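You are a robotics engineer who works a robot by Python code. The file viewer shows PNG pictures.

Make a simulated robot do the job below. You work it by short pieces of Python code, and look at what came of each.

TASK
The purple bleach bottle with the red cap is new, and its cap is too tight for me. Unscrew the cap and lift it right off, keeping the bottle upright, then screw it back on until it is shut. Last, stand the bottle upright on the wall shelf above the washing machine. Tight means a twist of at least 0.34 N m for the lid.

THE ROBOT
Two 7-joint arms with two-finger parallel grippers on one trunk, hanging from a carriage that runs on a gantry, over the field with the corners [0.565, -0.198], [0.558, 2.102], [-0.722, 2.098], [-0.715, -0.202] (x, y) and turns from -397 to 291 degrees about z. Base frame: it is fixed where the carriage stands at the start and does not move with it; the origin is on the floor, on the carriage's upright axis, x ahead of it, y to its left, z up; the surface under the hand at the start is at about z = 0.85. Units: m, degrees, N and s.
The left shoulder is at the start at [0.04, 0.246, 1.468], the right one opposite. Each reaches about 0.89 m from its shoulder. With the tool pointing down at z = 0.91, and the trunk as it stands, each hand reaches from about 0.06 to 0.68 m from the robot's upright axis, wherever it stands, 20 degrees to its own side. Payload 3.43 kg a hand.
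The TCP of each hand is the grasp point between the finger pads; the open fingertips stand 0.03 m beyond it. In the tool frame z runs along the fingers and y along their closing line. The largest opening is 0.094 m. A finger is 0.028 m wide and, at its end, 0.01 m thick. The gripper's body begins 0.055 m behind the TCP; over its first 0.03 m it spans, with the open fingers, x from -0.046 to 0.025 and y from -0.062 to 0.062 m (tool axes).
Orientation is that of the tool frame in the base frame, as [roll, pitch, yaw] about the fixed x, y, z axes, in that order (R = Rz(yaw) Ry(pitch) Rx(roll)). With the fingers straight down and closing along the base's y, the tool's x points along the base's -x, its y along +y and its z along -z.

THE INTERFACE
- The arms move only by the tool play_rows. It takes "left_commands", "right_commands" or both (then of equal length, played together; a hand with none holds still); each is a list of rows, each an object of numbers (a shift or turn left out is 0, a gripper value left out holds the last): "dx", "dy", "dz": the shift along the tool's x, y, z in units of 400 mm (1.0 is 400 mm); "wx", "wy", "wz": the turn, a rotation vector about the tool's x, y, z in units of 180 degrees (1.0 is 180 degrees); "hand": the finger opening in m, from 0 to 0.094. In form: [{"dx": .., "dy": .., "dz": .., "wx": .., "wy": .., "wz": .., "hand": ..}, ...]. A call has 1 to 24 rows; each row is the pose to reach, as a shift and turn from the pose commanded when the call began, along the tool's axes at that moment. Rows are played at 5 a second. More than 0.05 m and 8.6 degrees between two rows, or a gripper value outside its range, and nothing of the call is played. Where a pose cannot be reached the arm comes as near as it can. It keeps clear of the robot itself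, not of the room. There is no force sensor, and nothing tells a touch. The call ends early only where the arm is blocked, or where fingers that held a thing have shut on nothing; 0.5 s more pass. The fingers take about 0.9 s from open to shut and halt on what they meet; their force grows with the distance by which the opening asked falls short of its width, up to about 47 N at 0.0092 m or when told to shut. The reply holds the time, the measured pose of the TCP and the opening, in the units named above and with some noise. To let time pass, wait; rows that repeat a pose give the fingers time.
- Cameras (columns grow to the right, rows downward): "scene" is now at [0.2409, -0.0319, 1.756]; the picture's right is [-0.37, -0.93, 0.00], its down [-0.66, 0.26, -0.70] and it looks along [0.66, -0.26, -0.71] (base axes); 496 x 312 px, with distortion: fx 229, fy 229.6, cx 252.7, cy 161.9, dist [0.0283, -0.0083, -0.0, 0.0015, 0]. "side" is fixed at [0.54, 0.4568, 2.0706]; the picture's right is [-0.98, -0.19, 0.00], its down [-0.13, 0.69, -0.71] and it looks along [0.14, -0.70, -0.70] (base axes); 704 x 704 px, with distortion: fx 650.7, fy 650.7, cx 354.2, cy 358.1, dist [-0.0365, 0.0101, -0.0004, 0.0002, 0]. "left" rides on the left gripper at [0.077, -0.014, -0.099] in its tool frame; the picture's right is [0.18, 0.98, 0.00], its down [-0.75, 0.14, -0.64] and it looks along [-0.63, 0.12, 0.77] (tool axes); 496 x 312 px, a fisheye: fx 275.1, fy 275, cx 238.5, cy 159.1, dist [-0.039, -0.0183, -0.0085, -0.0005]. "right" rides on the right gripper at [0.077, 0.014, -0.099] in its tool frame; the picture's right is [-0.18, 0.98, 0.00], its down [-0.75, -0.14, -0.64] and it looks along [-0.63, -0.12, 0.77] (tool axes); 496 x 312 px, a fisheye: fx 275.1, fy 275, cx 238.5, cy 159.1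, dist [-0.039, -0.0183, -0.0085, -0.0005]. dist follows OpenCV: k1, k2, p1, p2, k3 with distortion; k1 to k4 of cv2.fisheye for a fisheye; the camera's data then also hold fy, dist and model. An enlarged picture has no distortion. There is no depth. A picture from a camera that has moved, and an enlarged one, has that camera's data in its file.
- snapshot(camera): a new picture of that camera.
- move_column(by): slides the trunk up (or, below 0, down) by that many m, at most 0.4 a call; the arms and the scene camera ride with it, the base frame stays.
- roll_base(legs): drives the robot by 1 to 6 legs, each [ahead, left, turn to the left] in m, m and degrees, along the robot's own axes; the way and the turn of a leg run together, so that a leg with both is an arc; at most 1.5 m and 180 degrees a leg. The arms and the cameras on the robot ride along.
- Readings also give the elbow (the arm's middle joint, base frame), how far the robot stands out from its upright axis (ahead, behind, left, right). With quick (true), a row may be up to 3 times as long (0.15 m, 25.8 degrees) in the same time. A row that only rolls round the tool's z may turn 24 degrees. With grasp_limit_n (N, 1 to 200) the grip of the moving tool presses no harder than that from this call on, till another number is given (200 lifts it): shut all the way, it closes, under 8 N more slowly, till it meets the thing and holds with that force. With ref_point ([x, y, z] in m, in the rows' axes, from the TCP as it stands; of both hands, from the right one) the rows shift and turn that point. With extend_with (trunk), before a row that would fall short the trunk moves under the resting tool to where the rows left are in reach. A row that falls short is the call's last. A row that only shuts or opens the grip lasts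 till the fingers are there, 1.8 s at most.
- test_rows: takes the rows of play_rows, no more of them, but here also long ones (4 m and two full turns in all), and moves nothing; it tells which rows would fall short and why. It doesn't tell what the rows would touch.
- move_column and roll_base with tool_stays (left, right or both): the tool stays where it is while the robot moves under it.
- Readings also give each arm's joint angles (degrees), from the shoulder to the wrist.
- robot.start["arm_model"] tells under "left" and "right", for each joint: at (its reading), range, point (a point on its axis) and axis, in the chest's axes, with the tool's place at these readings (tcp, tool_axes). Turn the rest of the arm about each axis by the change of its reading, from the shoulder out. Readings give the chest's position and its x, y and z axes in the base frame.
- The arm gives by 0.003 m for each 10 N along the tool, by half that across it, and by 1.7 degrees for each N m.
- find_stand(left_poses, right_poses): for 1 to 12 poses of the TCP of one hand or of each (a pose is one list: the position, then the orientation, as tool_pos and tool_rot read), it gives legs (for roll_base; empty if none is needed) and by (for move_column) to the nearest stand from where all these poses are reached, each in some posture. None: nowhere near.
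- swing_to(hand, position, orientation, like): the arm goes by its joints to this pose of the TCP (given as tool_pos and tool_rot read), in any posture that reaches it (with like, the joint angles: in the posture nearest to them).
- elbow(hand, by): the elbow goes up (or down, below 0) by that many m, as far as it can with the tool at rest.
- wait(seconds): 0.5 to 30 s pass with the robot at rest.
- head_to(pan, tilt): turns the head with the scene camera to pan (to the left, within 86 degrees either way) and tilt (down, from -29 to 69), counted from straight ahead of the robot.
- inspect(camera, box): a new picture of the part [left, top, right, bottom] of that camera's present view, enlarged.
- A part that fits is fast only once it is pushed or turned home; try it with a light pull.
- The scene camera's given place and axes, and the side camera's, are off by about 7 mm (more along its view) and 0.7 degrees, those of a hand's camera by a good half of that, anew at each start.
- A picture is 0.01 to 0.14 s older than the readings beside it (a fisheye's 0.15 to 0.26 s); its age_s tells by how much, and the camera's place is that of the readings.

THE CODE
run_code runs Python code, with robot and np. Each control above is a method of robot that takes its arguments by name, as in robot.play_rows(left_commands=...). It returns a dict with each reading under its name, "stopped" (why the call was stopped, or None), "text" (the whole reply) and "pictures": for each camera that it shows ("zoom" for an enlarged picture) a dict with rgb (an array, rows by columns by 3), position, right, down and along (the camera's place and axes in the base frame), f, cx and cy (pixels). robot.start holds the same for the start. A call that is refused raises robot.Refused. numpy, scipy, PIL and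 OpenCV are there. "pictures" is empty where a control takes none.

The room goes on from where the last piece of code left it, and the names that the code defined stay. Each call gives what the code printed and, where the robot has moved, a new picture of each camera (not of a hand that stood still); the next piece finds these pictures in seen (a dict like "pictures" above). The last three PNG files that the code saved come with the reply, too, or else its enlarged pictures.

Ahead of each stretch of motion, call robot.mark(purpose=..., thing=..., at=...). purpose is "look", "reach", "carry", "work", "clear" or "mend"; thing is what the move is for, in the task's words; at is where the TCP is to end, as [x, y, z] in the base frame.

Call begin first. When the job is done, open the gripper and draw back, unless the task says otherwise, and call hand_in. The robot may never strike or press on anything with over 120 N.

Request:
begin()

```text
The code runs in /workdir/runs/start0.
t: 0.0
left_tool_pos: [0.4538, 0.0932, 1.0004]
left_tool_rot: [-180.0, 0.0, -179.9]
left_finger_gap: 0.0942
left_joint angles: [8.2, -3.2, -19.8, 94.4, -1.0, -103.2, 20.9]
left_elbow: [0.1148, 0.2165, 1.1402]
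right_tool_pos: [0.5378, -0.3336, 1.0002]
right_tool_rot: [180.0, 0.0, 179.9]
right_finger_gap: 0.0939
right_joint angles: [19.7, 3.3, 9.8, 79.7, -1.5, -99.7, -8.9]
right_elbow: [0.1843, -0.2722, 1.16]
trunk travel left (down, up): [-0.781, 0.0]
robot x, y, heading: [0.0021, -0.0051, 0.1]
stands out: [0.585, 0.094, 0.307, 0.396]
chest position: [0.0, 0.0, 1.4681]
chest axes: [[1.0, 0.0, 0.0], [0.0, 1.0, 0.0], [0.0, 0.0, 1.0]]
head pan, tilt: [-21.5, 45.2]
at 0 s; pictures: scene, right, left, side
```

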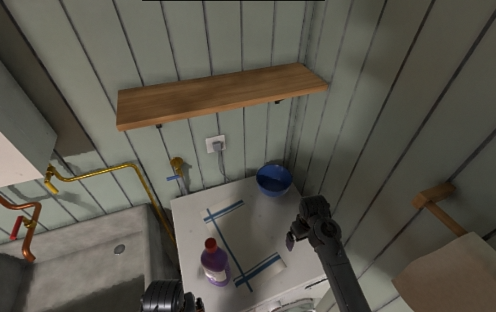

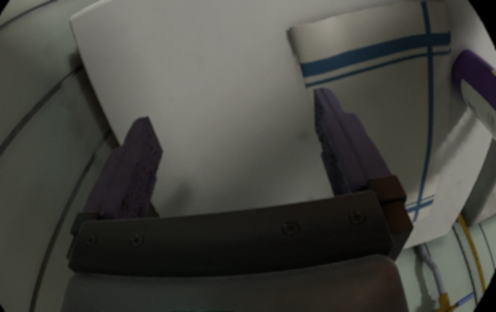

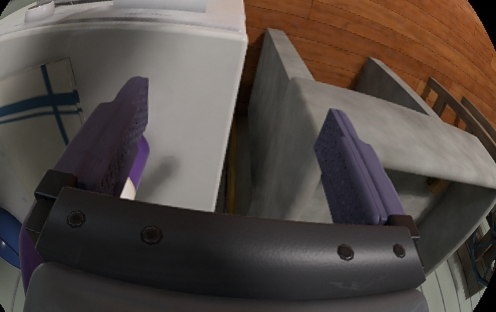

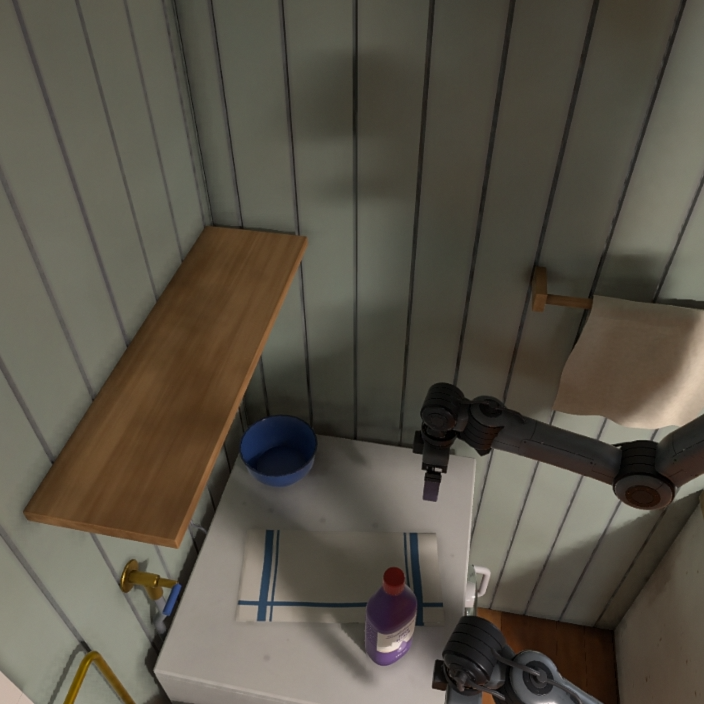

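```python
import json
s=robot.start
print(s.keys())
print(s['text'])
print(s['arm_model'])
for k,p in s['pictures'].items():
    print(k,{a:b for a,b in p.items() if a!='rgb'})
r1=robot.inspect(camera='side',box=[330,550,450,670])
r2=robot.inspect(camera='scene',box=[180,228,250,298])
for r in (r1,r2):
    print(r['text']); print({a:b for a,b in r['pictures']['zoom'].items() if a!='rgb'}, r['pictures']['zoom']['rgb'].shape)
```

```text
dict_keys(['stopped', 'text', 't', 'left_tool_pos', 'left_tool_rot', 'left_finger_gap', 'left_joint angles', 'left_elbow', 'right_tool_pos', 'right_tool_rot', 'right_finger_gap', 'right_joint angles', 'right_elbow', 'trunk travel left (down, up)', 'robot x, y, heading', 'stands out', 'chest position', 'chest axes', 'head pan, tilt', 'pictures', 'arm_model'])
t: 0.0
left_tool_pos: [0.4538, 0.0932, 1.0004]
left_tool_rot: [-180.0, 0.0, -179.9]
left_finger_gap: 0.0942
left_joint angles: [8.2, -3.2, -19.8, 94.4, -1.0, -103.2, 20.9]
left_elbow: [0.1148, 0.2165, 1.1402]
right_tool_pos: [0.5378, -0.3336, 1.0002]
right_tool_rot: [180.0, 0.0, 179.9]
right_finger_gap: 0.0939
right_joint angles: [19.7, 3.3, 9.8, 79.7, -1.5, -99.7, -8.9]
right_elbow: [0.1843, -0.2722, 1.16]
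trunk travel left (down, up): [-0.781, 0.0]
robot x, y, heading: [0.0021, -0.0051, 0.1]
stands out: [0.585, 0.094, 0.307, 0.396]
chest position: [0.0, 0.0, 1.4681]
chest axes: [[1.0, 0.0, 0.0], [0.0, 1.0, 0.0], [0.0, 0.0, 1.0]]
head pan, tilt: [-21.5, 45.2]
{'left': {'at': [8.18, -3.2, -19.77, 94.42, -0.95, -103.2, 20.94], 'range': [[-66.0, 170.0], [-23.0, 147.0], [-147.0, 147.0], [2.0, 144.0], [-84.0, 84.0], [-115.0, 115.0], [-172.0, 172.0]], 'point': [[0.04, 0.1732, 0.0], [0.04, 0.2462, 0.0], [0.0544, 0.2405, -0.1004], [0.1172, 0.2167, -0.33], [0.3829, 0.1201, -0.2958], [0.4539, 0.0929, -0.278], [0.4539, 0.0929, -0.333]], 'axis': [[0.0, -1.0, 0.0], [0.9898, 0.0, 0.1423], [-0.1421, 0.0557, 0.9883], [-0.3423, -0.9396, 0.0038], [-0.2133, 0.0816, 0.9736], [-0.3574, -0.9339, 0.0], [0.0, 0.0, 1.0]], 'slides': [False, False, False, False, False, False, False], 'tcp': [0.4539, 0.0929, -0.468], 'tool_axes': [[-1.0, 0.0, 0.0], [0.0, 1.0, 0.0], [0.0, 0.0, -1.0]]}, 'right': {'at': [19.7, 3.29, 9.84, 79.7, -1.48, -99.66, -8.91], 'range': [[-66.0, 170.0], [-23.0, 147.0], [-147.0, 147.0], [2.0, 144.0], [-84.0, 84.0], [-115.0, 115.0], [-172.0, 172.0]], 'point': [[0.04, -0.1732, 0.0], [0.04, -0.2462, 0.0], [0.0742, -0.252, -0.0955], [0.1829, -0.271, -0.3078], [0.4625, -0.3222, -0.2911], [0.5387, -0.3341, -0.278], [0.5387, -0.3341, -0.333]], 'axis': [[0.0, -1.0, 0.0], [-0.9415, 0.0, -0.3371], [0.3365, -0.0574, -0.9399], [-0.1799, -0.9837, -0.0043], [0.1658, -0.026, -0.9858], [-0.1548, -0.9879, 0.0], [0.0, 0.0, -1.0]], 'slides': [False, False, False, False, False, False, False], 'tcp': [0.5387, -0.3341, -0.468], 'tool_axes': [[-1.0, 0.0, 0.0], [0.0, 1.0, 0.0], [0.0, 0.0, -1.0]]}}
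scene {'position': array([ 0.2409, -0.0319,  1.756 ]), 'right': array([-0.3665, -0.9304,  0.    ]), 'down': array([-0.6598,  0.2599, -0.705 ]), 'along': array([ 0.656 , -0.2584, -0.7092]), 'f': 229.0, 'cx': 252.7, 'cy': 161.9, 'fy': 229.6, 'dist': array([ 0.0283, -0.0083, -0.    ,  0.0015,  0.    ]), 'model': 'radial', 'age_s': 0.019}
right {'position': array([ 0.4615, -0.3195,  1.101 ]), 'right': array([0.1852, 0.9827, 0.0018]), 'down': array([ 0.7529, -0.143 ,  0.6424]), 'along': array([ 0.6315, -0.1176, -0.7664]), 'f': 275.1, 'cx': 238.5, 'cy': 159.1, 'fy': 275.0, 'dist': array([-0.039 , -0.0183, -0.0085, -0.0005]), 'model': 'fisheye', 'age_s': 0.194}
left {'position': array([0.3765, 0.0771, 1.0992]), 'right': array([-0.1835,  0.983 ,  0.0011]), 'down': array([0.7542, 0.1401, 0.6415]), 'along': array([ 0.6305,  0.1186, -0.7671]), 'f': 275.1, 'cx': 238.5, 'cy': 159.1, 'fy': 275.0, 'dist': array([-0.039 , -0.0183, -0.0085, -0.0005]), 'model': 'fisheye', 'age_s': 0.184}
side {'position': array([0.54  , 0.4568, 2.0706]), 'right': array([-0.9818, -0.1901,  0.    ]), 'down': array([-0.1333,  0.6884, -0.7129]), 'along': array([ 0.1355, -0.6999, -0.7012]), 'f': 650.7, 'cx': 354.2, 'cy': 358.1, 'fy': 650.7, 'dist': array([-0.0365,  0.0101, -0.0004,  0.0002,  0.    ]), 'model': 'radial', 'age_s': 0.039}
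5.76 times; it has an f, cx and cy of its own
{'position': array([0.54  , 0.4568, 2.0706]), 'right': array([-0.9818, -0.1901,  0.    ]), 'down': array([-0.1333,  0.6884, -0.7129]), 'along': array([ 0.1355, -0.6999, -0.7012]), 'f': 3747.7, 'cx': 144.0, 'cy': -1109.4, 'age_s': 0.039} (704, 704, 3)
4.52 times; it has an f, cx and cy of its own
{'position': array([ 0.2409, -0.0319,  1.756 ]), 'right': array([-0.3665, -0.9304,  0.    ]), 'down': array([-0.6598,  0.2599, -0.705 ]), 'along': array([ 0.656 , -0.2584, -0.7092]), 'f': 1036.1, 'cx': 418.2, 'cy': -297.4, 'age_s': 0.019} (312, 496, 3)
at 0 s; pictures: 002_zoom.png, 003_zoom.png
```

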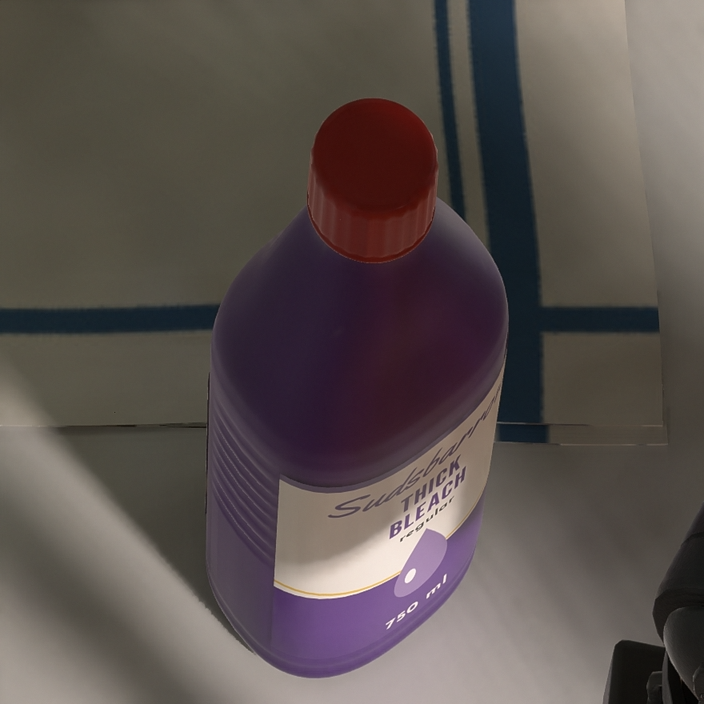

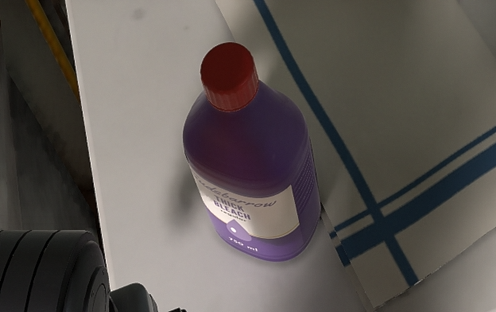

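```python
import cv2
from PIL import Image
from scipy.spatial.transform import Rotation as Rot
from scipy.optimize import least_squares
np.set_printoptions(precision=4,suppress=True,linewidth=160)
def camR(p): return np.array([p['right'],p['down'],p['along']]).T
def Kof(p): return np.array([[p['f'],0,p['cx']],[0,p.get('fy',p['f']),p['cy']],[0,0,1.]])
def ray(p,uv):
    K=Kof(p); a=np.array([[uv]],float)
    if p.get('dist') is None: n=(a[0,0]-K[:2,2])/[K[0,0],K[1,1]]
    elif p['model']=='fisheye': n=cv2.fisheye.undistortPoints(a,K,np.array(p['dist'],float))[0,0]
    else: n=cv2.undistortPoints(a,K,np.array(p['dist'],float))[0,0]
    d=camR(p)@np.array([n[0],n[1],1]); return np.array(p['position'],float),d/np.linalg.norm(d)
def proj(p,P):
    P=np.atleast_2d(np.array(P,float)); c=(P-p['position'])@camR(p); K=Kof(p)
    if p.get('dist') is None: return c[:,:2]/c[:,2:]*[K[0,0],K[1,1]]+K[:2,2]
    if p['model']=='fisheye': return cv2.fisheye.projectPoints(c[None],np.zeros(3),np.zeros(3),K,np.array(p['dist'],float))[0][0]
    return cv2.projectPoints(c,np.zeros(3),np.zeros(3),K,np.array(p['dist'],float))[0][:,0]
def tri(*obs):
    A=np.zeros((3,3));b=np.zeros(3);rs=[ray(p,uv) for p,uv in obs]
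    for o,d in rs:
        M=np.eye(3)-np.outer(d,d);A+=M;b+=M@o
    X=np.linalg.solve(A,b)
    return X,[round(float(np.linalg.norm(np.cross(X-o,d))),4) for o,d in rs]
def onz(p,uv,z):
    o,d=ray(p,uv); return o+d*(z-o[2])/d[2]
def zoom(cam,box): return robot.inspect(camera=cam,box=box)['pictures']['zoom']
zs=r1['pictures']['zoom'];zc=r2['pictures']['zoom']
S0=s['pictures']['side'];C0=s['pictures']['scene']
print('cap top',tri((zs,(374,153)),(zc,(226,67))))
print('shelf near front',tri((S0,(178,540)),(C0,(116,125))))
print('shelf near back',tri((S0,(25,512)),(C0,(118,91))))
print('shelf far front',tri((S0,(308,236)),(C0,(329,85))))
print('shelf far back',tri((S0,(207,226)),(C0,(302,63))))
print('machine corner',tri((S0,(155,670)),(C0,(171,200))))
za=zoom('side',[0,400,250,650]);zb=zoom('scene',[100,50,340,150]); zd=zoom('side',[140,500,520,704])
```

```text
cap top (array([ 0.5702, -0.0287,  1.1166]), [0.0008, 0.0008])
shelf near front (array([0.8124, 0.1179, 1.4046]), [0.0034, 0.0034])
shelf near back (array([1.0084, 0.1172, 1.4002]), [0.003, 0.003])
shelf far front (array([ 0.8179, -0.5289,  1.3897]), [0.0038, 0.0038])
shelf far back (array([ 1.0227, -0.5447,  1.38  ]), [0.0067, 0.0067])
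machine corner (array([0.9789, 0.0968, 0.8522]), [0.0033, 0.0033])
at 0 s; pictures: 004_zoom.png, 005_zoom.png, 006_zoom.png
```

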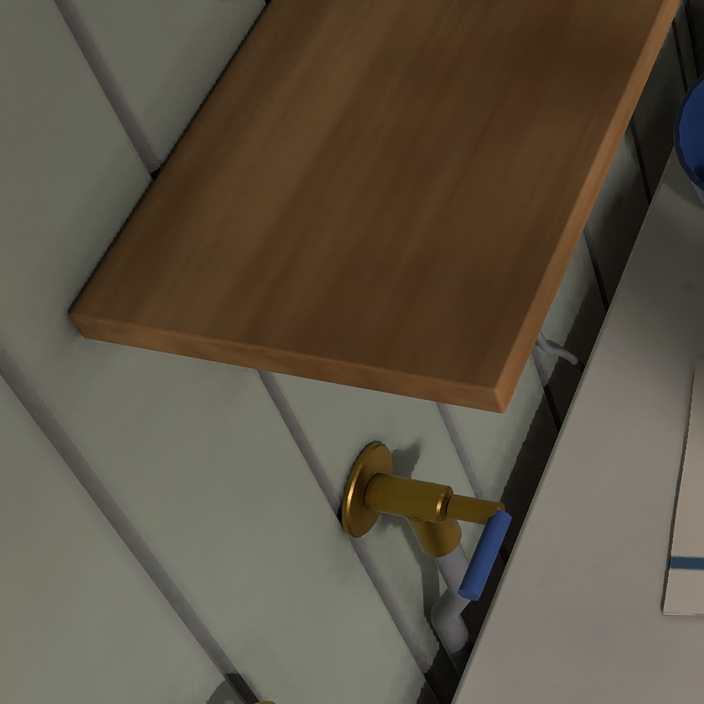

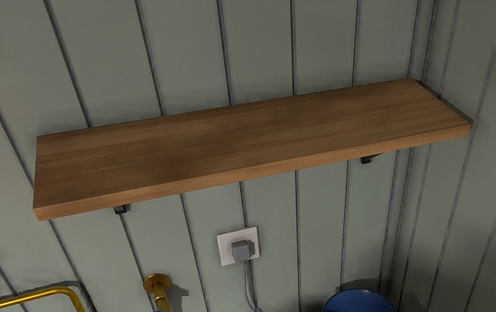

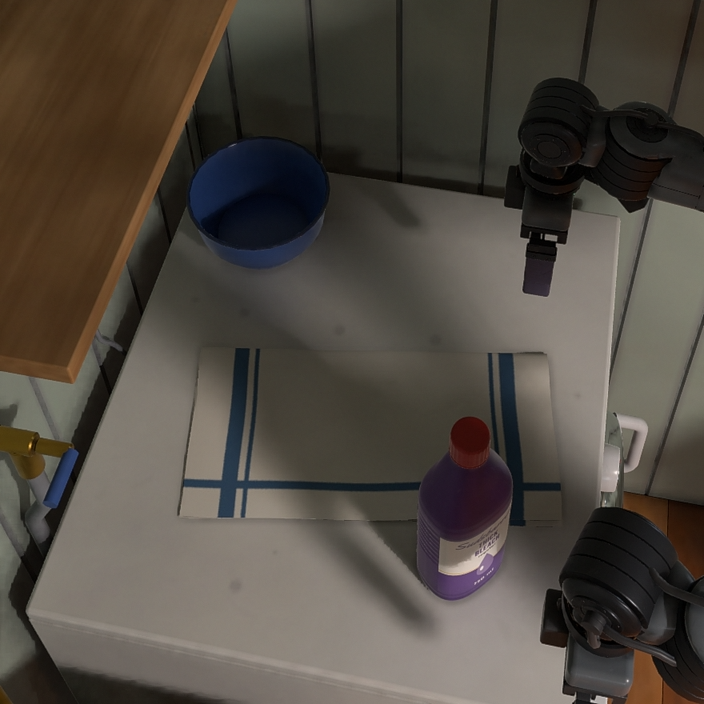

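```python
def show(p,name,scale=2,gain=1.0,grid=None,pts=None,lines=None):
    im=np.clip(255*(p['rgb']/255.)**(1/gain),0,255).astype(np.uint8)
    im=cv2.resize(im,None,fx=scale,fy=scale,interpolation=cv2.INTER_CUBIC)
    f=lambda q:tuple(int(round((c+0.5)*scale-0.5)) for c in q)
    if pts is not None:
        for q in proj(p,pts):
            if np.all(np.abs(q)<5000): cv2.circle(im,f(q),2,(0,255,0),-1)
    if lines is not None:
        for L in lines:
            q=proj(p,L)
            for a,b in zip(q[:-1],q[1:]):
                if np.all(np.abs([a,b])<5000): cv2.line(im,f(a),f(b),(0,255,0),1,cv2.LINE_AA)
    Image.fromarray(im).save(name)
ze=zoom('scene',[165,180,345,312])
zr=zoom('right',[248,0,496,240])
zl=zoom('left',[0,0,260,200])
show(ze,'a.png',2,1.5);show(s['pictures']['right'],'b.png',2,1.5);show(s['pictures']['left'],'c.png',2,1.5)
```

```text
at 0 s; pictures: a.png, b.png, c.png
```

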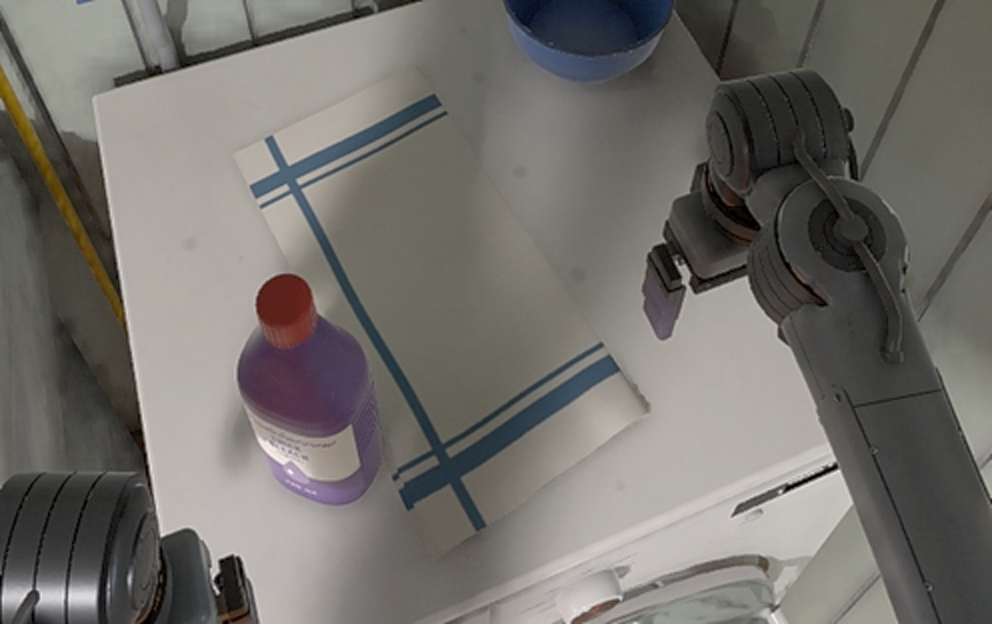

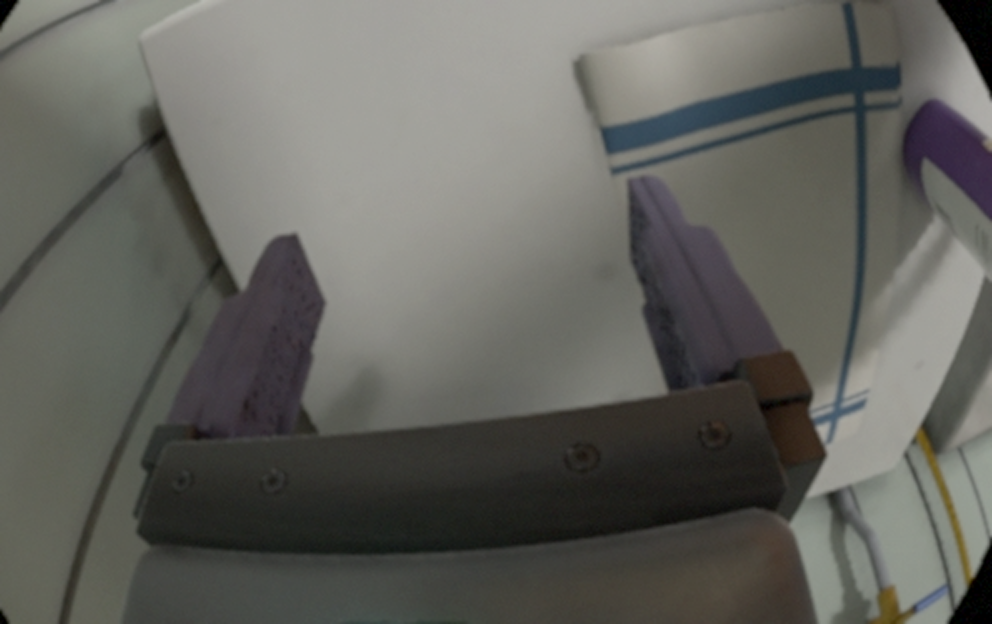

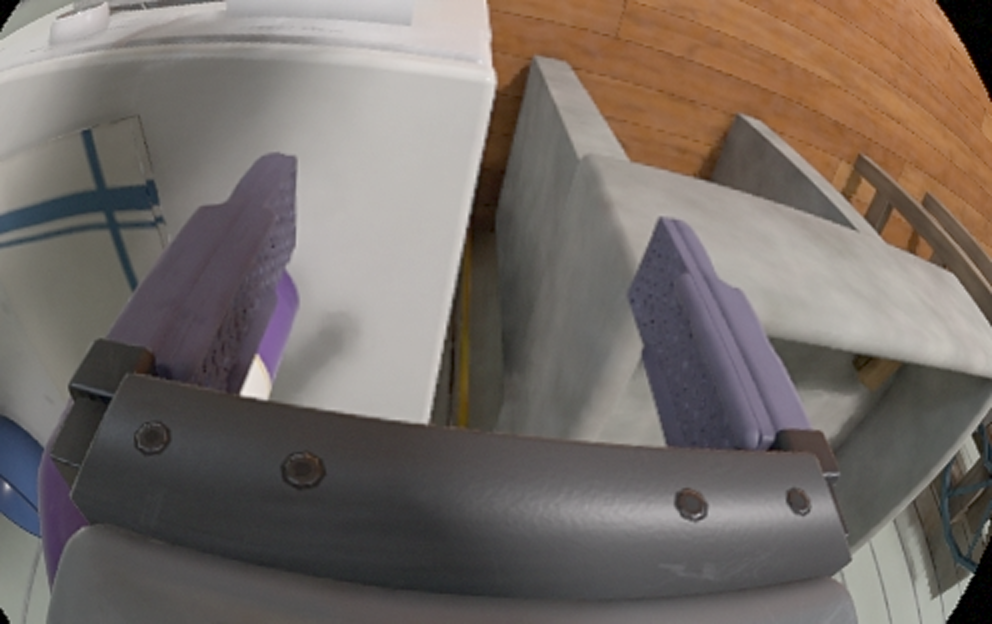

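```python
R0=s['pictures']['right'];L0=s['pictures']['left']
h=lambda u,v,sc=2:((u+0.5)/sc-0.5,(v+0.5)/sc-0.5)
obs={
'A':[('scene',ze,h(449,471)),('right',R0,h(858,80)),('left',L0,h(104,200))],
'B':[('scene',ze,h(288,176)),('side',zd,(229,483)),('right',R0,h(836,412))],
'C':[('scene',ze,h(190,243)),('side',zd,(236,585)),('right',R0,h(919,367))],
'D':[('scene',ze,h(577,275)),('side',zd,(435,340)),('right',R0,h(606,270))],
'E':[('scene',ze,h(520,172)),('side',zd,(340,330))],
'F':[('scene',ze,h(479,77)),('side',zd,(246,312))],
'G':[('scene',ze,h(620,485)),('side',zd,(577,396))],
'H':[('right',R0,h(142,40)),('side',zd,(619,217))],
'I':[('scene',ze,h(614,363)),('side',zd,(506,353)),('right',R0,h(605,140))],
'J':[('scene',ze,h(480,527)),('side',zs,(659,319)),('right',R0,h(848,4)),('left',L0,h(87,131))],
'K':[('scene',ze,h(95,97)),('side',zd,(27,612))],
'cap':[('side',zs,(374,153)),('scene',zc,(226,67))],
'sh1':[('side',za,(497,390)),('scene',zb,(32.5,208))],
'sh2':[('side',za,(69,313)),('scene',zb,(37,136))],
'sh3':[('side',S0,(307,236)),('scene',zb,(471,124))],
'sh4':[('side',S0,(207,226)),('scene',zb,(409,78))],
'tip':[('side',zd,(536,294)),('scene',ze,h(663,333))],
}
def corr(p,d):
    q=dict(p);Rm=camR(p);R2=Rm@Rot.from_rotvec(d[3:]).as_matrix()
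    q['position']=np.array(p['position'])+Rm@d[:3];q['right'],q['down'],q['along']=R2.T
    return q
cams=['scene','side','right','left']
def BA(obs,extra):
    names=list(obs)
    X0=np.array([tri(*[(p,uv) for c,p,uv in obs[n]])[0] for n in names])
    def res(x):
        D=dict(zip(cams,x[:24].reshape(4,6)));X=dict(zip(names,x[24:].reshape(-1,3)));r=[]
        for c in cams:
            k=1 if c in('scene','side') else 0.55
            r+=list(D[c]/(k*np.array([.004,.004,.007,.007,.007,.007])))
        for n in names:
            for c,p,uv in obs[n]:
                sig=max(0.7,p['f']*0.001)
                r+=list((proj(corr(p,D[c]),X[n])[0]-uv)/sig)
        return np.array(r+extra(X))
    o=least_squares(res,np.r_[np.zeros(24),X0.ravel()],loss='soft_l1',x_scale=0.01)
    D=dict(zip(cams,o.x[:24].reshape(4,6)));X=dict(zip(names,o.x[24:].reshape(-1,3)))
    sd=np.sqrt(np.diag(np.linalg.inv(o.jac.T@o.jac)))[24:].reshape(-1,3)
    print('cost',o.cost)
    for c in cams: print(c,D[c][:3],np.degrees(D[c][3:]))
    for n,e in zip(names,sd): print(n,X[n],e,[np.round(proj(corr(p,D[c]),X[n])[0]-uv,1).tolist() for c,p,uv in obs[n]])
    return D,X
def extra(X):
    r=[(X[n][2]-X['C'][2])/0.0005 for n in 'DEFG']+[(X['C'][2]-0.85)/0.004]
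    r+=[(X[n][2]-X['sh1'][2])/0.001 for n in('sh2','sh3','sh4')]
    r+=list((X['tip']-[0.538,-0.3338+0.052,0.970])/[0.002,0.003,0.003])
    return r
D,X=BA(obs,extra)
```

```text
cost 18.856856697748828
scene [-0.0004 -0.0032  0.0119] [ 0.1866 -0.1459 -0.6026]
side [-0.0014 -0.0005 -0.0012] [ 0.2422 -0.2274  0.2174]
right [ 0.0011 -0.001  -0.0068] [ 0.0432 -0.0151 -0.082 ]
left [0.     0.0036 0.0028] [-0.0893  0.0363 -0.0855]
A [ 0.5323 -0.1186  0.8558] [0.0032 0.0024 0.0035] [[0.3, -0.4], [0.2, -0.3], [0.2, 0.0]]
B [ 0.8294 -0.0645  0.8539] [0.0039 0.0028 0.0039] [[-0.0, -0.1], [0.7, 1.0], [-0.3, 0.5]]
C [0.7949 0.0332 0.8513] [0.0037 0.0029 0.0033] [[0.1, 0.1], [-1.0, -0.2], [-0.2, -1.4]]
D [ 0.6446 -0.277   0.8512] [0.0032 0.0025 0.0033] [[0.2, 0.1], [0.9, -0.2], [0.3, 0.5]]
E [ 0.7574 -0.269   0.8513] [0.0036 0.0029 0.0033] [[-0.0, 0.3], [-0.3, -0.3]]
F [ 0.8729 -0.2718  0.8513] [0.0041 0.0031 0.0033] [[0.1, 0.6], [-0.8, -0.2]]
G [ 0.4775 -0.2368  0.8513] [0.0031 0.0025 0.0033] [[-0.2, 0.0], [0.2, -0.4]]
H [ 0.4481 -0.4828  0.8662] [0.0039 0.0267 0.0366] [[-0.0, -0.2], [-0.5, -0.3]]
I [ 0.5625 -0.2732  0.8539] [0.0031 0.0024 0.0039] [[0.2, 0.0], [-0.1, 0.2], [0.1, 0.0]]
J [ 0.4867 -0.1261  0.856 ] [0.003  0.0024 0.0034] [[-0.1, 0.3], [-1.7, 0.0], [-0.1, -0.2], [-0.2, 0.2]]
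K [0.991  0.0942 0.8447] [0.0047 0.0035 0.0051] [[-0.1, 0.4], [-0.3, -0.5]]
cap [ 0.5778 -0.0329  1.1158] [0.0028 0.0024 0.0037] [[1.3, 2.0], [0.1, -0.4]]
sh1 [0.822  0.1157 1.399 ] [0.0033 0.0031 0.0035] [[-0.5, -0.6], [-0.0, 0.5]]
sh2 [1.0188 0.1156 1.3987] [0.0041 0.0035 0.0035] [[0.3, 0.3], [-0.0, -0.4]]
sh3 [ 0.8226 -0.5188  1.3989] [0.0041 0.0042 0.0036] [[0.0, -0.1], [-0.1, 0.0]]
sh4 [ 1.0157 -0.5156  1.3991] [0.0049 0.0047 0.0036] [[-0.1, 0.4], [0.2, -0.2]]
tip [ 0.5351 -0.288   0.9603] [0.0033 0.0037 0.0063] [[2.3, 0.1], [-0.8, -1.3]]
at 0 s; pictures: none, as the robot has not moved
```

```python
zs_=corr(zs,D['side']);zc2=zoom('scene',[188,236,242,290]);zc2_=corr(zc2,D['scene'])
for uv in [(207,560),(212,590),(240,632),(275,668),(315,679),(360,668),(420,630),(460,590),(477,550)]:
    print(uv,onz(zs_,uv,0.855))
for uv in [(216,235),(235,252),(280,262),(303,249),(320,215)]:
    print(uv,onz(corr(zc,D['scene']),uv,0.855))
print('cap w',np.linalg.norm(onz(zs_,(310,158),1.113)-onz(zs_,(438,158),1.113)))
show(zs,'a.png',1,1.8);show(zc2,'b.png',3,1.8)
```

```text
(207, 560) [ 0.6202 -0.0204  0.855 ]
(212, 590) [ 0.617  -0.0115  0.855 ]
(240, 632) [ 0.6061 -0.0005  0.855 ]
(275, 668) [0.5934 0.0082 0.855 ]
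(315, 679) [0.5806 0.0091 0.855 ]
(360, 668) [0.5673 0.0032 0.855 ]
(420, 630) [ 0.5505 -0.0117  0.855 ]
(460, 590) [ 0.5397 -0.0263  0.855 ]
(477, 550) [ 0.536  -0.0398  0.855 ]
(216, 235) [0.5759 0.0092 0.855 ]
(235, 252) [ 0.5581 -0.002   0.855 ]
(280, 262) [ 0.5382 -0.0336  0.855 ]
(303, 249) [ 0.5409 -0.0533  0.855 ]
(320, 215) [ 0.5607 -0.0736  0.855 ]
cap w 0.0348024161990696
at 0 s; pictures: a.png, b.png
```

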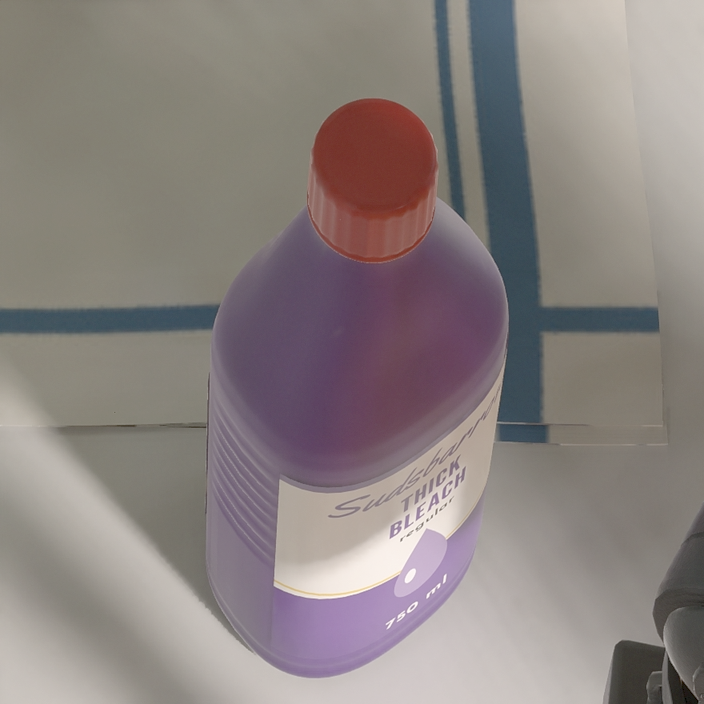

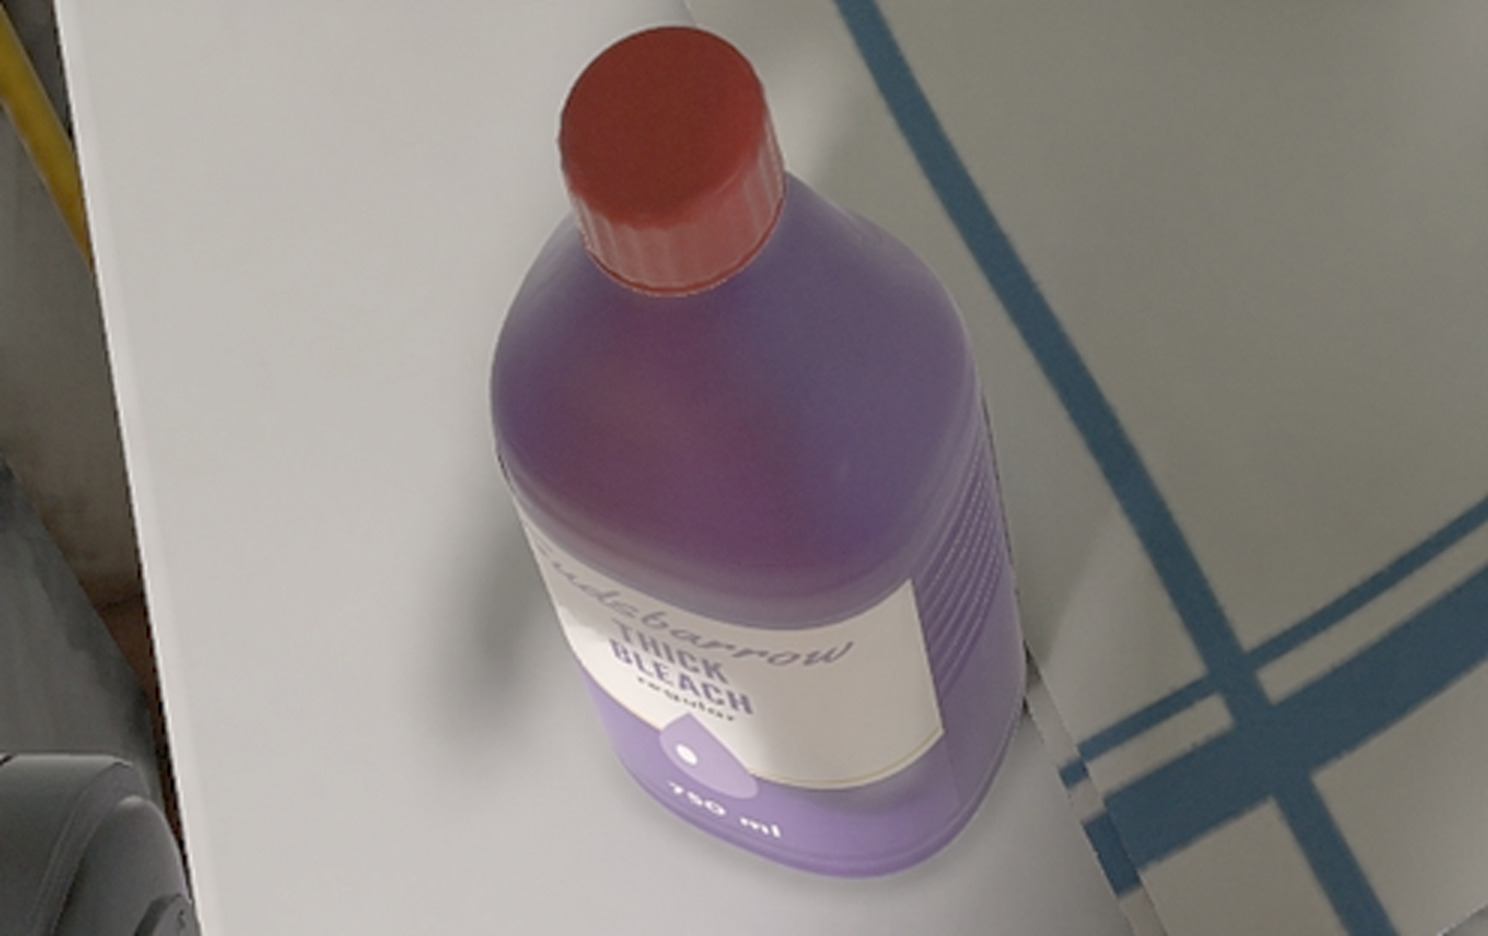

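```python
def sup(c,a,b,n,th,z,N=120):
    t=np.linspace(0,2*np.pi,N);x=a*np.sign(np.cos(t))*np.abs(np.cos(t))**(2/n);y=b*np.sign(np.sin(t))*np.abs(np.sin(t))**(2/n)
    return np.c_[c[0]+x*np.cos(th)-y*np.sin(th),c[1]+x*np.sin(th)+y*np.cos(th),np.full(N,z)]
def circ(c,r,z): return sup(c,r,r,2,0,z,90)
def hulld(p,P,uvs):
    H=cv2.convexHull(proj(p,P).astype(np.float32),returnPoints=False)[:,0];Q=proj(p,P)[H]
    E=np.roll(Q,-1,0)-Q;Nn=np.c_[E[:,1],-E[:,0]];Nn/=np.linalg.norm(Nn,axis=1)[:,None]+1e-12
    if np.mean(np.sum(Nn*(Q-Q.mean(0)),1))<0:Nn=-Nn
    return np.array([np.max(np.sum(Nn*(np.array(u)-Q),1)) for u in uvs])
sil_s=[(208,450),(207,500),(206,560),(213,596),(240,634),(275,668),(315,679),(360,668),(420,630),(460,590),(477,550),(488,480),(499,410)]
sil_c=[h(u,v,3) for u,v in [(520,510),(570,640),(620,765),(660,805),(760,858),(860,878),(940,850),(990,785),(1024,700),(1015,600),(1000,500)]]
def res(x):
    P=np.r_[sup(x[:2],*x[2:6],0.856),sup(x[:2],*x[2:6],1.03)]
    return np.r_[hulld(zs_,P,sil_s),hulld(zc2_,P,sil_c)*2,(x[:2]-X['cap'][:2])/0.002]
o=least_squares(res,[.578,-.033,.046,.033,3,0.9],diff_step=1e-3);print(o.x,np.degrees(o.x[5]),o.fun)
bx=o.x
print('drop tip',tri((zs_,(429,527)),(zc2_,h(693,712,3))),'dot',tri((zs_,(410,576)),(zc2_,h(686,754,3))))
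cap_s=[(374,98),(340,108),(318,133),(310,160),(307,205),(315,232),(340,254),(372,263),(405,254),(430,226),(437,195),(438,160),(428,125),(405,105)]
cap_c=[h(u,v,3) for u,v in [(670,26),(620,40),(578,85),(560,140),(570,200),(585,250),(620,285),(670,296),(720,283),(765,243),(785,190),(775,135),(760,80),(720,38)]]
def res(x):
    P=np.r_[circ(x[:2],x[2]-0.001,x[3]),circ(x[:2],x[2],x[3]-0.002),circ(x[:2],x[2],x[4])]
    return np.r_[hulld(zs_,P,cap_s),hulld(zc2_,P,cap_c)*2]
o=least_squares(res,[.578,-.033,.0175,1.116,1.09],diff_step=1e-4);print(o.x,o.fun);cx=o.x
Ls=[sup(bx[:2],*bx[2:6],z) for z in (0.856,0.92,0.98,1.03)]+[circ(cx[:2],cx[2],z) for z in cx[3:5]]
show(zs_,'a.png',1,1.8,lines=Ls);show(zc2_,'b.png',2,1.8,lines=Ls);show(corr(R0,D['right']),'c.png',2,1.5,lines=Ls[:3])
```

```text
[ 0.5786 -0.0332  0.0433  0.0347  2.7043  0.8242] 47.22237724652714 [-0.9137 -0.6502 -0.4459  1.7288 -0.181   0.0662  0.0467  0.2015  2.515   2.0233  0.2842  1.3524  2.6109  0.136   0.0626  0.1885 -1.3105 -1.5214 -3.8223
 -2.846  -1.0385  0.6433  0.0741  1.2632  0.431  -0.1341]
drop tip (array([ 0.5517, -0.0102,  0.9379]), [0.0004, 0.0004]) dot (array([ 0.5554, -0.0063,  0.909 ]), [0.0002, 0.0002])
[ 0.5779 -0.0332  0.0174  1.1156  1.0879] [ 0.3265 -1.0131 -2.0287  0.4279  1.4999  2.13    0.3092  0.2799 -0.615  -0.271   1.3928 -0.7528  1.3725  1.6312  1.1903  0.9743 -2.6288 -2.4869  0.2786
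  1.5014  0.5239 -0.5448 -0.8119 -0.9719  0.2436 -0.4029 -0.8147 -0.2464]
at 0 s; pictures: a.png, b.png, c.png
```

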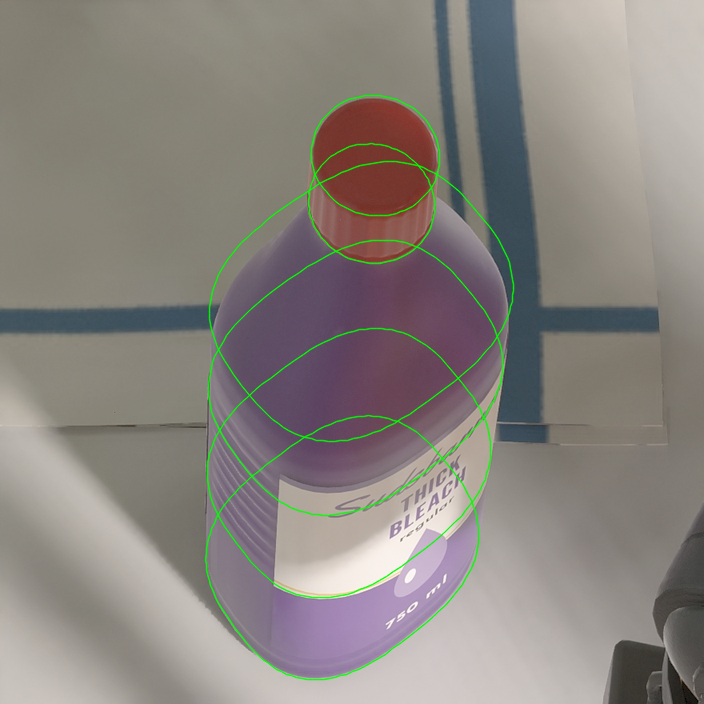

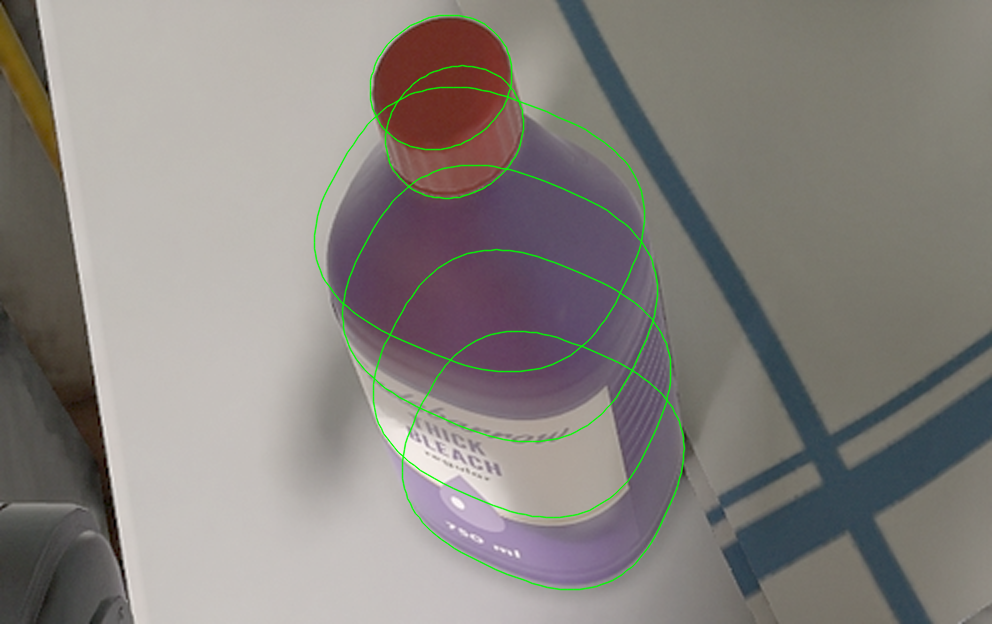

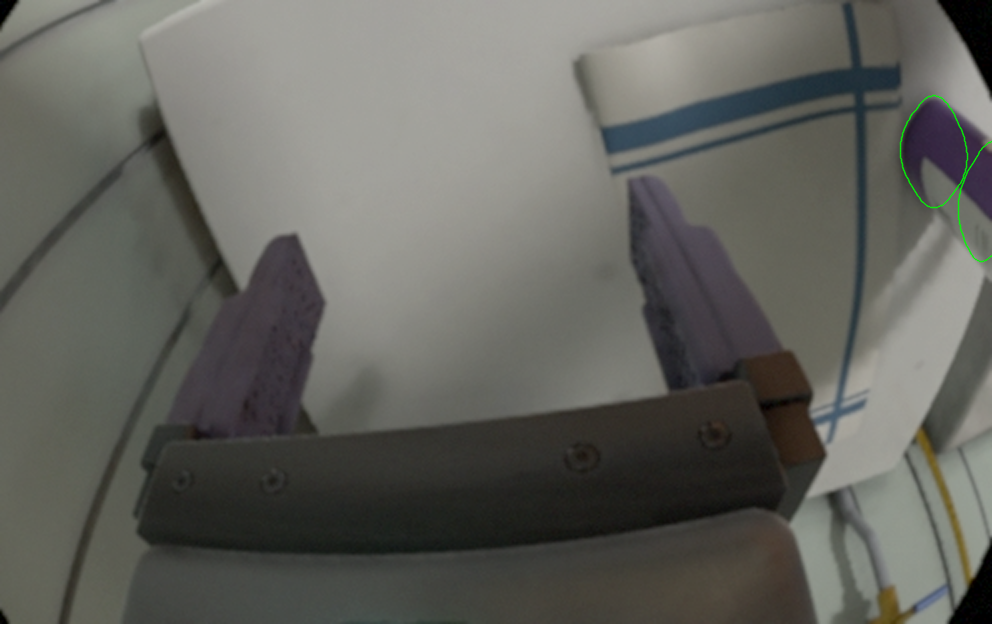

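```python
AM=s['arm_model']
def FK(hand,q,chest=np.array([0,0,1.4681])):
    m=AM[hand];Rm=np.eye(3);t=np.zeros(3);pts=[]
    for i in range(7):
        p=np.array(m['point'][i]);a=np.array(m['axis'][i]);a=a/np.linalg.norm(a)
        pts.append(Rm@p+t+chest)
        Ri=Rot.from_rotvec(a*np.radians(q[i]-m['at'][i])).as_matrix()
        t=Rm@(p-Ri@p)+t;Rm=Rm@Ri
    return Rm@np.array(m['tcp'])+t+chest,Rm@np.array(m['tool_axes']).T,np.array(pts)
def IK(hand,P,Rm,q0,chest=np.array([0,0,1.4681])):
    rg=np.array(AM[hand]['range'])
    def res(q):
        p,r,_=FK(hand,q,chest);return np.r_[(p-P)*1000,Rot.from_matrix(r@Rm.T).as_rotvec()*300,(q-q0)*0.01]
    o=least_squares(res,np.clip(q0,rg[:,0]+.01,rg[:,1]-.01),bounds=(rg[:,0],rg[:,1]));return o.x,np.linalg.norm(o.fun[:6])
Rz=lambda a:Rot.from_euler('z',a,degrees=True).as_matrix()
Ry=lambda a:Rot.from_euler('y',a,degrees=True).as_matrix()
DOWN=np.diag([-1.,1,-1])
def side_R(head,pitch): return Rz(head)@Ry(-(90-pitch))@DOWN
def meas(r,hand): return np.array(r[hand+'_tool_pos']),Rot.from_euler('xyz',r[hand+'_tool_rot'],degrees=True).as_matrix()
cmd={'left':(np.array([0.4539,0.093,1.0002]),DOWN.copy()),'right':(np.array([0.5383,-0.3339,1.0002]),DOWN.copy())}
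def rows(hand,poses):
    p0,R0_=cmd[hand];out=[]
    for P,Rm,g in poses:
        d=R0_.T@(np.array(P)-p0)/0.4;w=Rot.from_matrix(R0_.T@Rm).as_rotvec()/np.pi
        r=dict(zip(['dx','dy','dz','wx','wy','wz'],map(float,np.r_[d,w])))
        if g is not None:r['hand']=float(g)
        out.append(r)
    return out
def kw(L,Rr):
    k={}
    if L:k['left_commands']=rows('left',L)
    if Rr:k['right_commands']=rows('right',Rr)
    return k
def steps(hand,poses):
    pp=[cmd[hand]]+[(np.array(a),b) for a,b,_ in poses]
    return max(np.linalg.norm(a[0]-b[0]) for a,b in zip(pp,pp[1:])),max(np.degrees(Rot.from_matrix(a[1].T@b[1]).magnitude()) for a,b in zip(pp,pp[1:]))
def err(r,hand):
    p,Rm=meas(r,hand);return (p-cmd[hand][0])*1000,np.degrees(Rot.from_matrix(Rm@cmd[hand][1].T).as_rotvec())
def play(L=None,Rr=None,**k):
    r=robot.play_rows(**kw(L,Rr),**k)
    if L:cmd['left']=(np.array(L[-1][0]),L[-1][1])
    if Rr:cmd['right']=(np.array(Rr[-1][0]),Rr[-1][1])
    print('STOPPED',r['stopped']);print(r['text'])
    for hd in cmd:print(hd,'err mm/deg',*err(r,hd))
    return r
B=np.array([0.578,-0.033]);HEAD=48.5;u=np.array([np.cos(np.radians(HEAD)),np.sin(np.radians(HEAD)),0])
RG=side_R(HEAD,5);PG=np.r_[B,0.975]
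ss=lambda t:(lambda t:t*t*(3-2*t))(np.clip(t,0,1))
def trap(t,a=0.15):
    t=np.clip(t,0,1);v=1/(1-a)
    return v*t*t/(2*a) if t<a else (1-v*(1-t)**2/(2*a) if t>1-a else v*(t-a/2))
def slerp(A,Bm,t): return A@Rot.from_rotvec(Rot.from_matrix(A.T@Bm).as_rotvec()*t).as_matrix()
def bez(P,t):
    P=[np.array(p,float) for p in P]
    while len(P)>1:P=[a*(1-t)+b*t for a,b in zip(P,P[1:])]
    return P[0]
N=24;YAW0=-175
Lp=[(bez([cmd['left'][0],[0.454,0.093,1.15],[0.50,0.045,1.185],np.r_[B,1.165]],trap(i/N,.2)),Rz(YAW0*trap(i/N,.13))@DOWN,0.094-0.03*ss(i/N)) for i in range(1,N+1)]
Rp=[(bez([cmd['right'][0],[0.51,-0.27,1.0],PG-0.16*u+[0,0,0.01],PG-0.09*u],trap(i/N,.2)),slerp(DOWN,RG,trap(i/(N-2),.2)),0.094) for i in range(1,N+1)]
print(steps('left',Lp),steps('right',Rp))
for hd,pp in(('left',Lp),('right',Rp+[(PG,RG,None)])):
    q=np.array(AM[hd]['at'])
    for i,(P,Rm,g) in enumerate(pp):
        q,e=IK(hd,P,Rm,q)
        if i%4==3 or i==24:print(hd,P,np.round(q),round(e,2),FK(hd,q)[2][3])
print(robot.test_rows(**kw(Lp,Rp))['text'])
r=robot.snapshot(camera='left');print(r['text'],r.keys())
```

```text
(np.float64(0.018357791091714027), np.float64(8.381226053639864)) (np.float64(0.01413564655427629), np.float64(5.42741443583532))
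left [0.455  0.0919 1.0367] [   9.   -6.  -17.   98.   -9. -109.    5.] 0.0 [0.1218 0.2036 1.1406]
left [0.4654 0.0812 1.1035] [  14.   -5.  -21.  102.   -0. -115.  -33.] 13.94 [0.1492 0.2038 1.1487]
left [0.4867 0.0593 1.1463] [  19.   -8.  -21.   99.   -0. -115.  -65.] 34.06 [0.1787 0.1881 1.163 ]
left [0.5183 0.0271 1.167 ] [  28.  -12.  -22.   89.   -0. -115.  -96.] 31.5 [0.2178 0.1647 1.1897]
left [ 0.5584 -0.0134  1.1689] [  37.  -17.  -21.   76.   -0. -115. -128.] 4.98 [0.256  0.138  1.2286]
left [ 0.578 -0.033  1.165] [  41.  -20.  -17.   67.   -8. -112. -142.] 0.0 [0.2689 0.1226 1.2489]
right [ 0.5308 -0.3161  0.9998] [ 15.  -2.  16.  88.  -4. -94. -15.] 0.0 [ 0.1551 -0.24    1.148 ]
right [ 0.5134 -0.2673  0.9967] [ 10. -22.  34.  98. -17. -82. -31.] 0.0 [ 0.1223 -0.1364  1.1567]
right [ 0.5003 -0.2129  0.9913] [  8. -23.  46.  95. -65. -61.  -7.] 0.0 [ 0.1056 -0.1344  1.1535]
right [ 0.497  -0.1599  0.9845] [  7. -22.  48.  84. -75. -40. -17.] 0.0 [ 0.0981 -0.1405  1.1499]
right [ 0.5081 -0.1154  0.9777] [ 11. -17.  48.  64. -80. -25. -32.] 0.0 [ 0.1228 -0.1707  1.1468]
right [ 0.5184 -0.1004  0.975 ] [ 13. -16.  47.  58. -79. -23. -36.] 0.0 [ 0.1344 -0.1765  1.1487]
right [ 0.578 -0.033  0.975] [ 21. -16.  42.  44. -66. -20. -46.] 0.0 [ 0.1799 -0.1709  1.1672]
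left hand would fall short: row 4, 5, 6, 7, 8, 9, 10, 11, 12, 13, 14, 15, 16, 17, 18, 19, 20, 21, 22, 23, 24 (row 4: the arm would meet the robot's body; short by 0.014 m and 8.0 degrees; another posture of the arm reaches the last pose; with extend_with the robot looks for a place from which the rows are in reach)
taken dict_keys(['stopped', 'text', 'taken', 'pictures'])
at 0 s; pictures: scene, side
```

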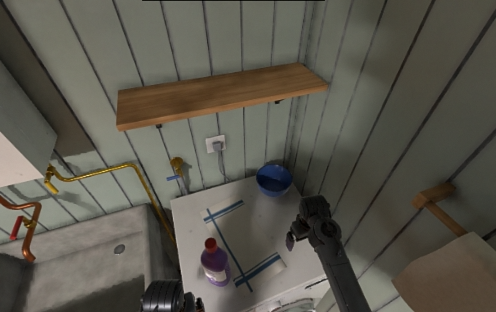

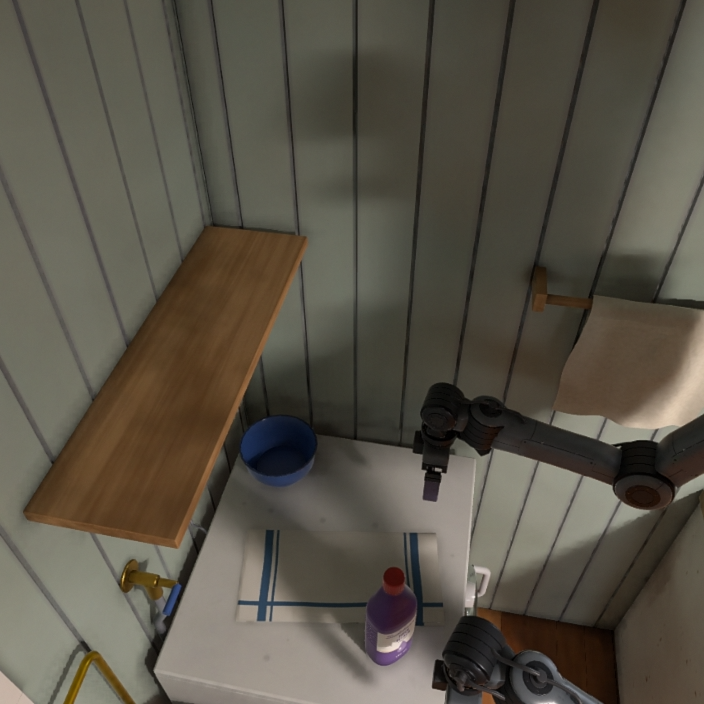

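```python
def test(L=None,Rr=None):
    try: return robot.test_rows(**kw(L,Rr))['text']
    except robot.Refused as e: return 'REFUSED '+str(e)
p0=cmd['left'][0]
print('up only',test([(p0+[0,0,0.01*i],DOWN,None) for i in range(1,12)]))
print('turn only',test([(p0,Rz(-15*i)@DOWN,None) for i in range(1,13)]))
print('turn only +',test([(p0,Rz(15*i)@DOWN,None) for i in range(1,11)]))
PC=np.r_[B,1.121]
print('to cap',test([(np.r_[B,1.0],DOWN,None)]+[(np.r_[B,1.0+0.01*i],DOWN,None) for i in range(1,19)]))
print('to cap turned',test([(np.r_[B,1.0],Rz(-175)@DOWN,None)]+[(np.r_[B,1.0+0.01*i],Rz(-175)@DOWN,None) for i in range(1,19)]))
print('turn at cap',test([(np.r_[B,1.0],Rz(-175)@DOWN,None)]+[(PC,Rz(-175+20*i)@DOWN,None) for i in range(0,19)]))
for z in (1.0,1.08,1.121,1.15,1.165):
    q,e=IK('left',np.r_[B,z],DOWN,np.array(AM['left']['at']));print(z,np.round(q),e)
```

```text
up only left hand would fall short: row 8, 9, 10, 11 (row 8: the arm would meet the robot's body; short by 0.009 m and 0.0 degrees; another posture of the arm reaches the last pose; with extend_with the robot looks for a place from which the rows are in reach)
turn only left hand would fall short: row 2, 3, 4, 5, 6, 7, 8, 9, 10, 11, 12 (row 2: the arm would meet the robot's body; short by 0.0 m and 7.0 degrees; another posture of the arm reaches the last pose; with extend_with the robot looks for a place from which the rows are in reach)
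turn only + every row is in reach
to cap every row is in reach
to cap turned left hand would fall short: row 1, 2, 3, 4, 5, 6, 7, 8, 9, 10, 11, 12, 13, 14, 15, 16, 17, 18, 19 (row 1: the arm would meet the robot's body; short by 0.146 m and 144.0 degrees; another posture of the arm reaches the last pose; with extend_with the robot looks for a place from which the rows are in reach)
turn at cap left hand would fall short: row 1, 2, 3, 4, 5, 6, 7, 8, 9, 10, 11, 12, 13, 20 (row 1: the arm would meet the robot's body; short by 0.146 m and 144.0 degrees; another posture of the arm reaches the last pose; with extend_with the robot looks for a place from which the rows are in reach)
1.0 [ 38. -18. -21.  47.   2. -88.  26.] 0.004199814529497827
1.08 [  38.  -18.  -22.   60.    2. -101.   26.] 0.002425201253110041
1.121 [  39.  -18.  -22.   64.    2. -106.   26.] 0.0020706664853410387
1.15 [  40.  -18.  -21.   67.    2. -110.   26.] 0.0019224263490928886
1.165 [  41.  -19.  -21.   68.    2. -112.   26.] 0.0018703176800983338
at 0 s; pictures: scene, side
```

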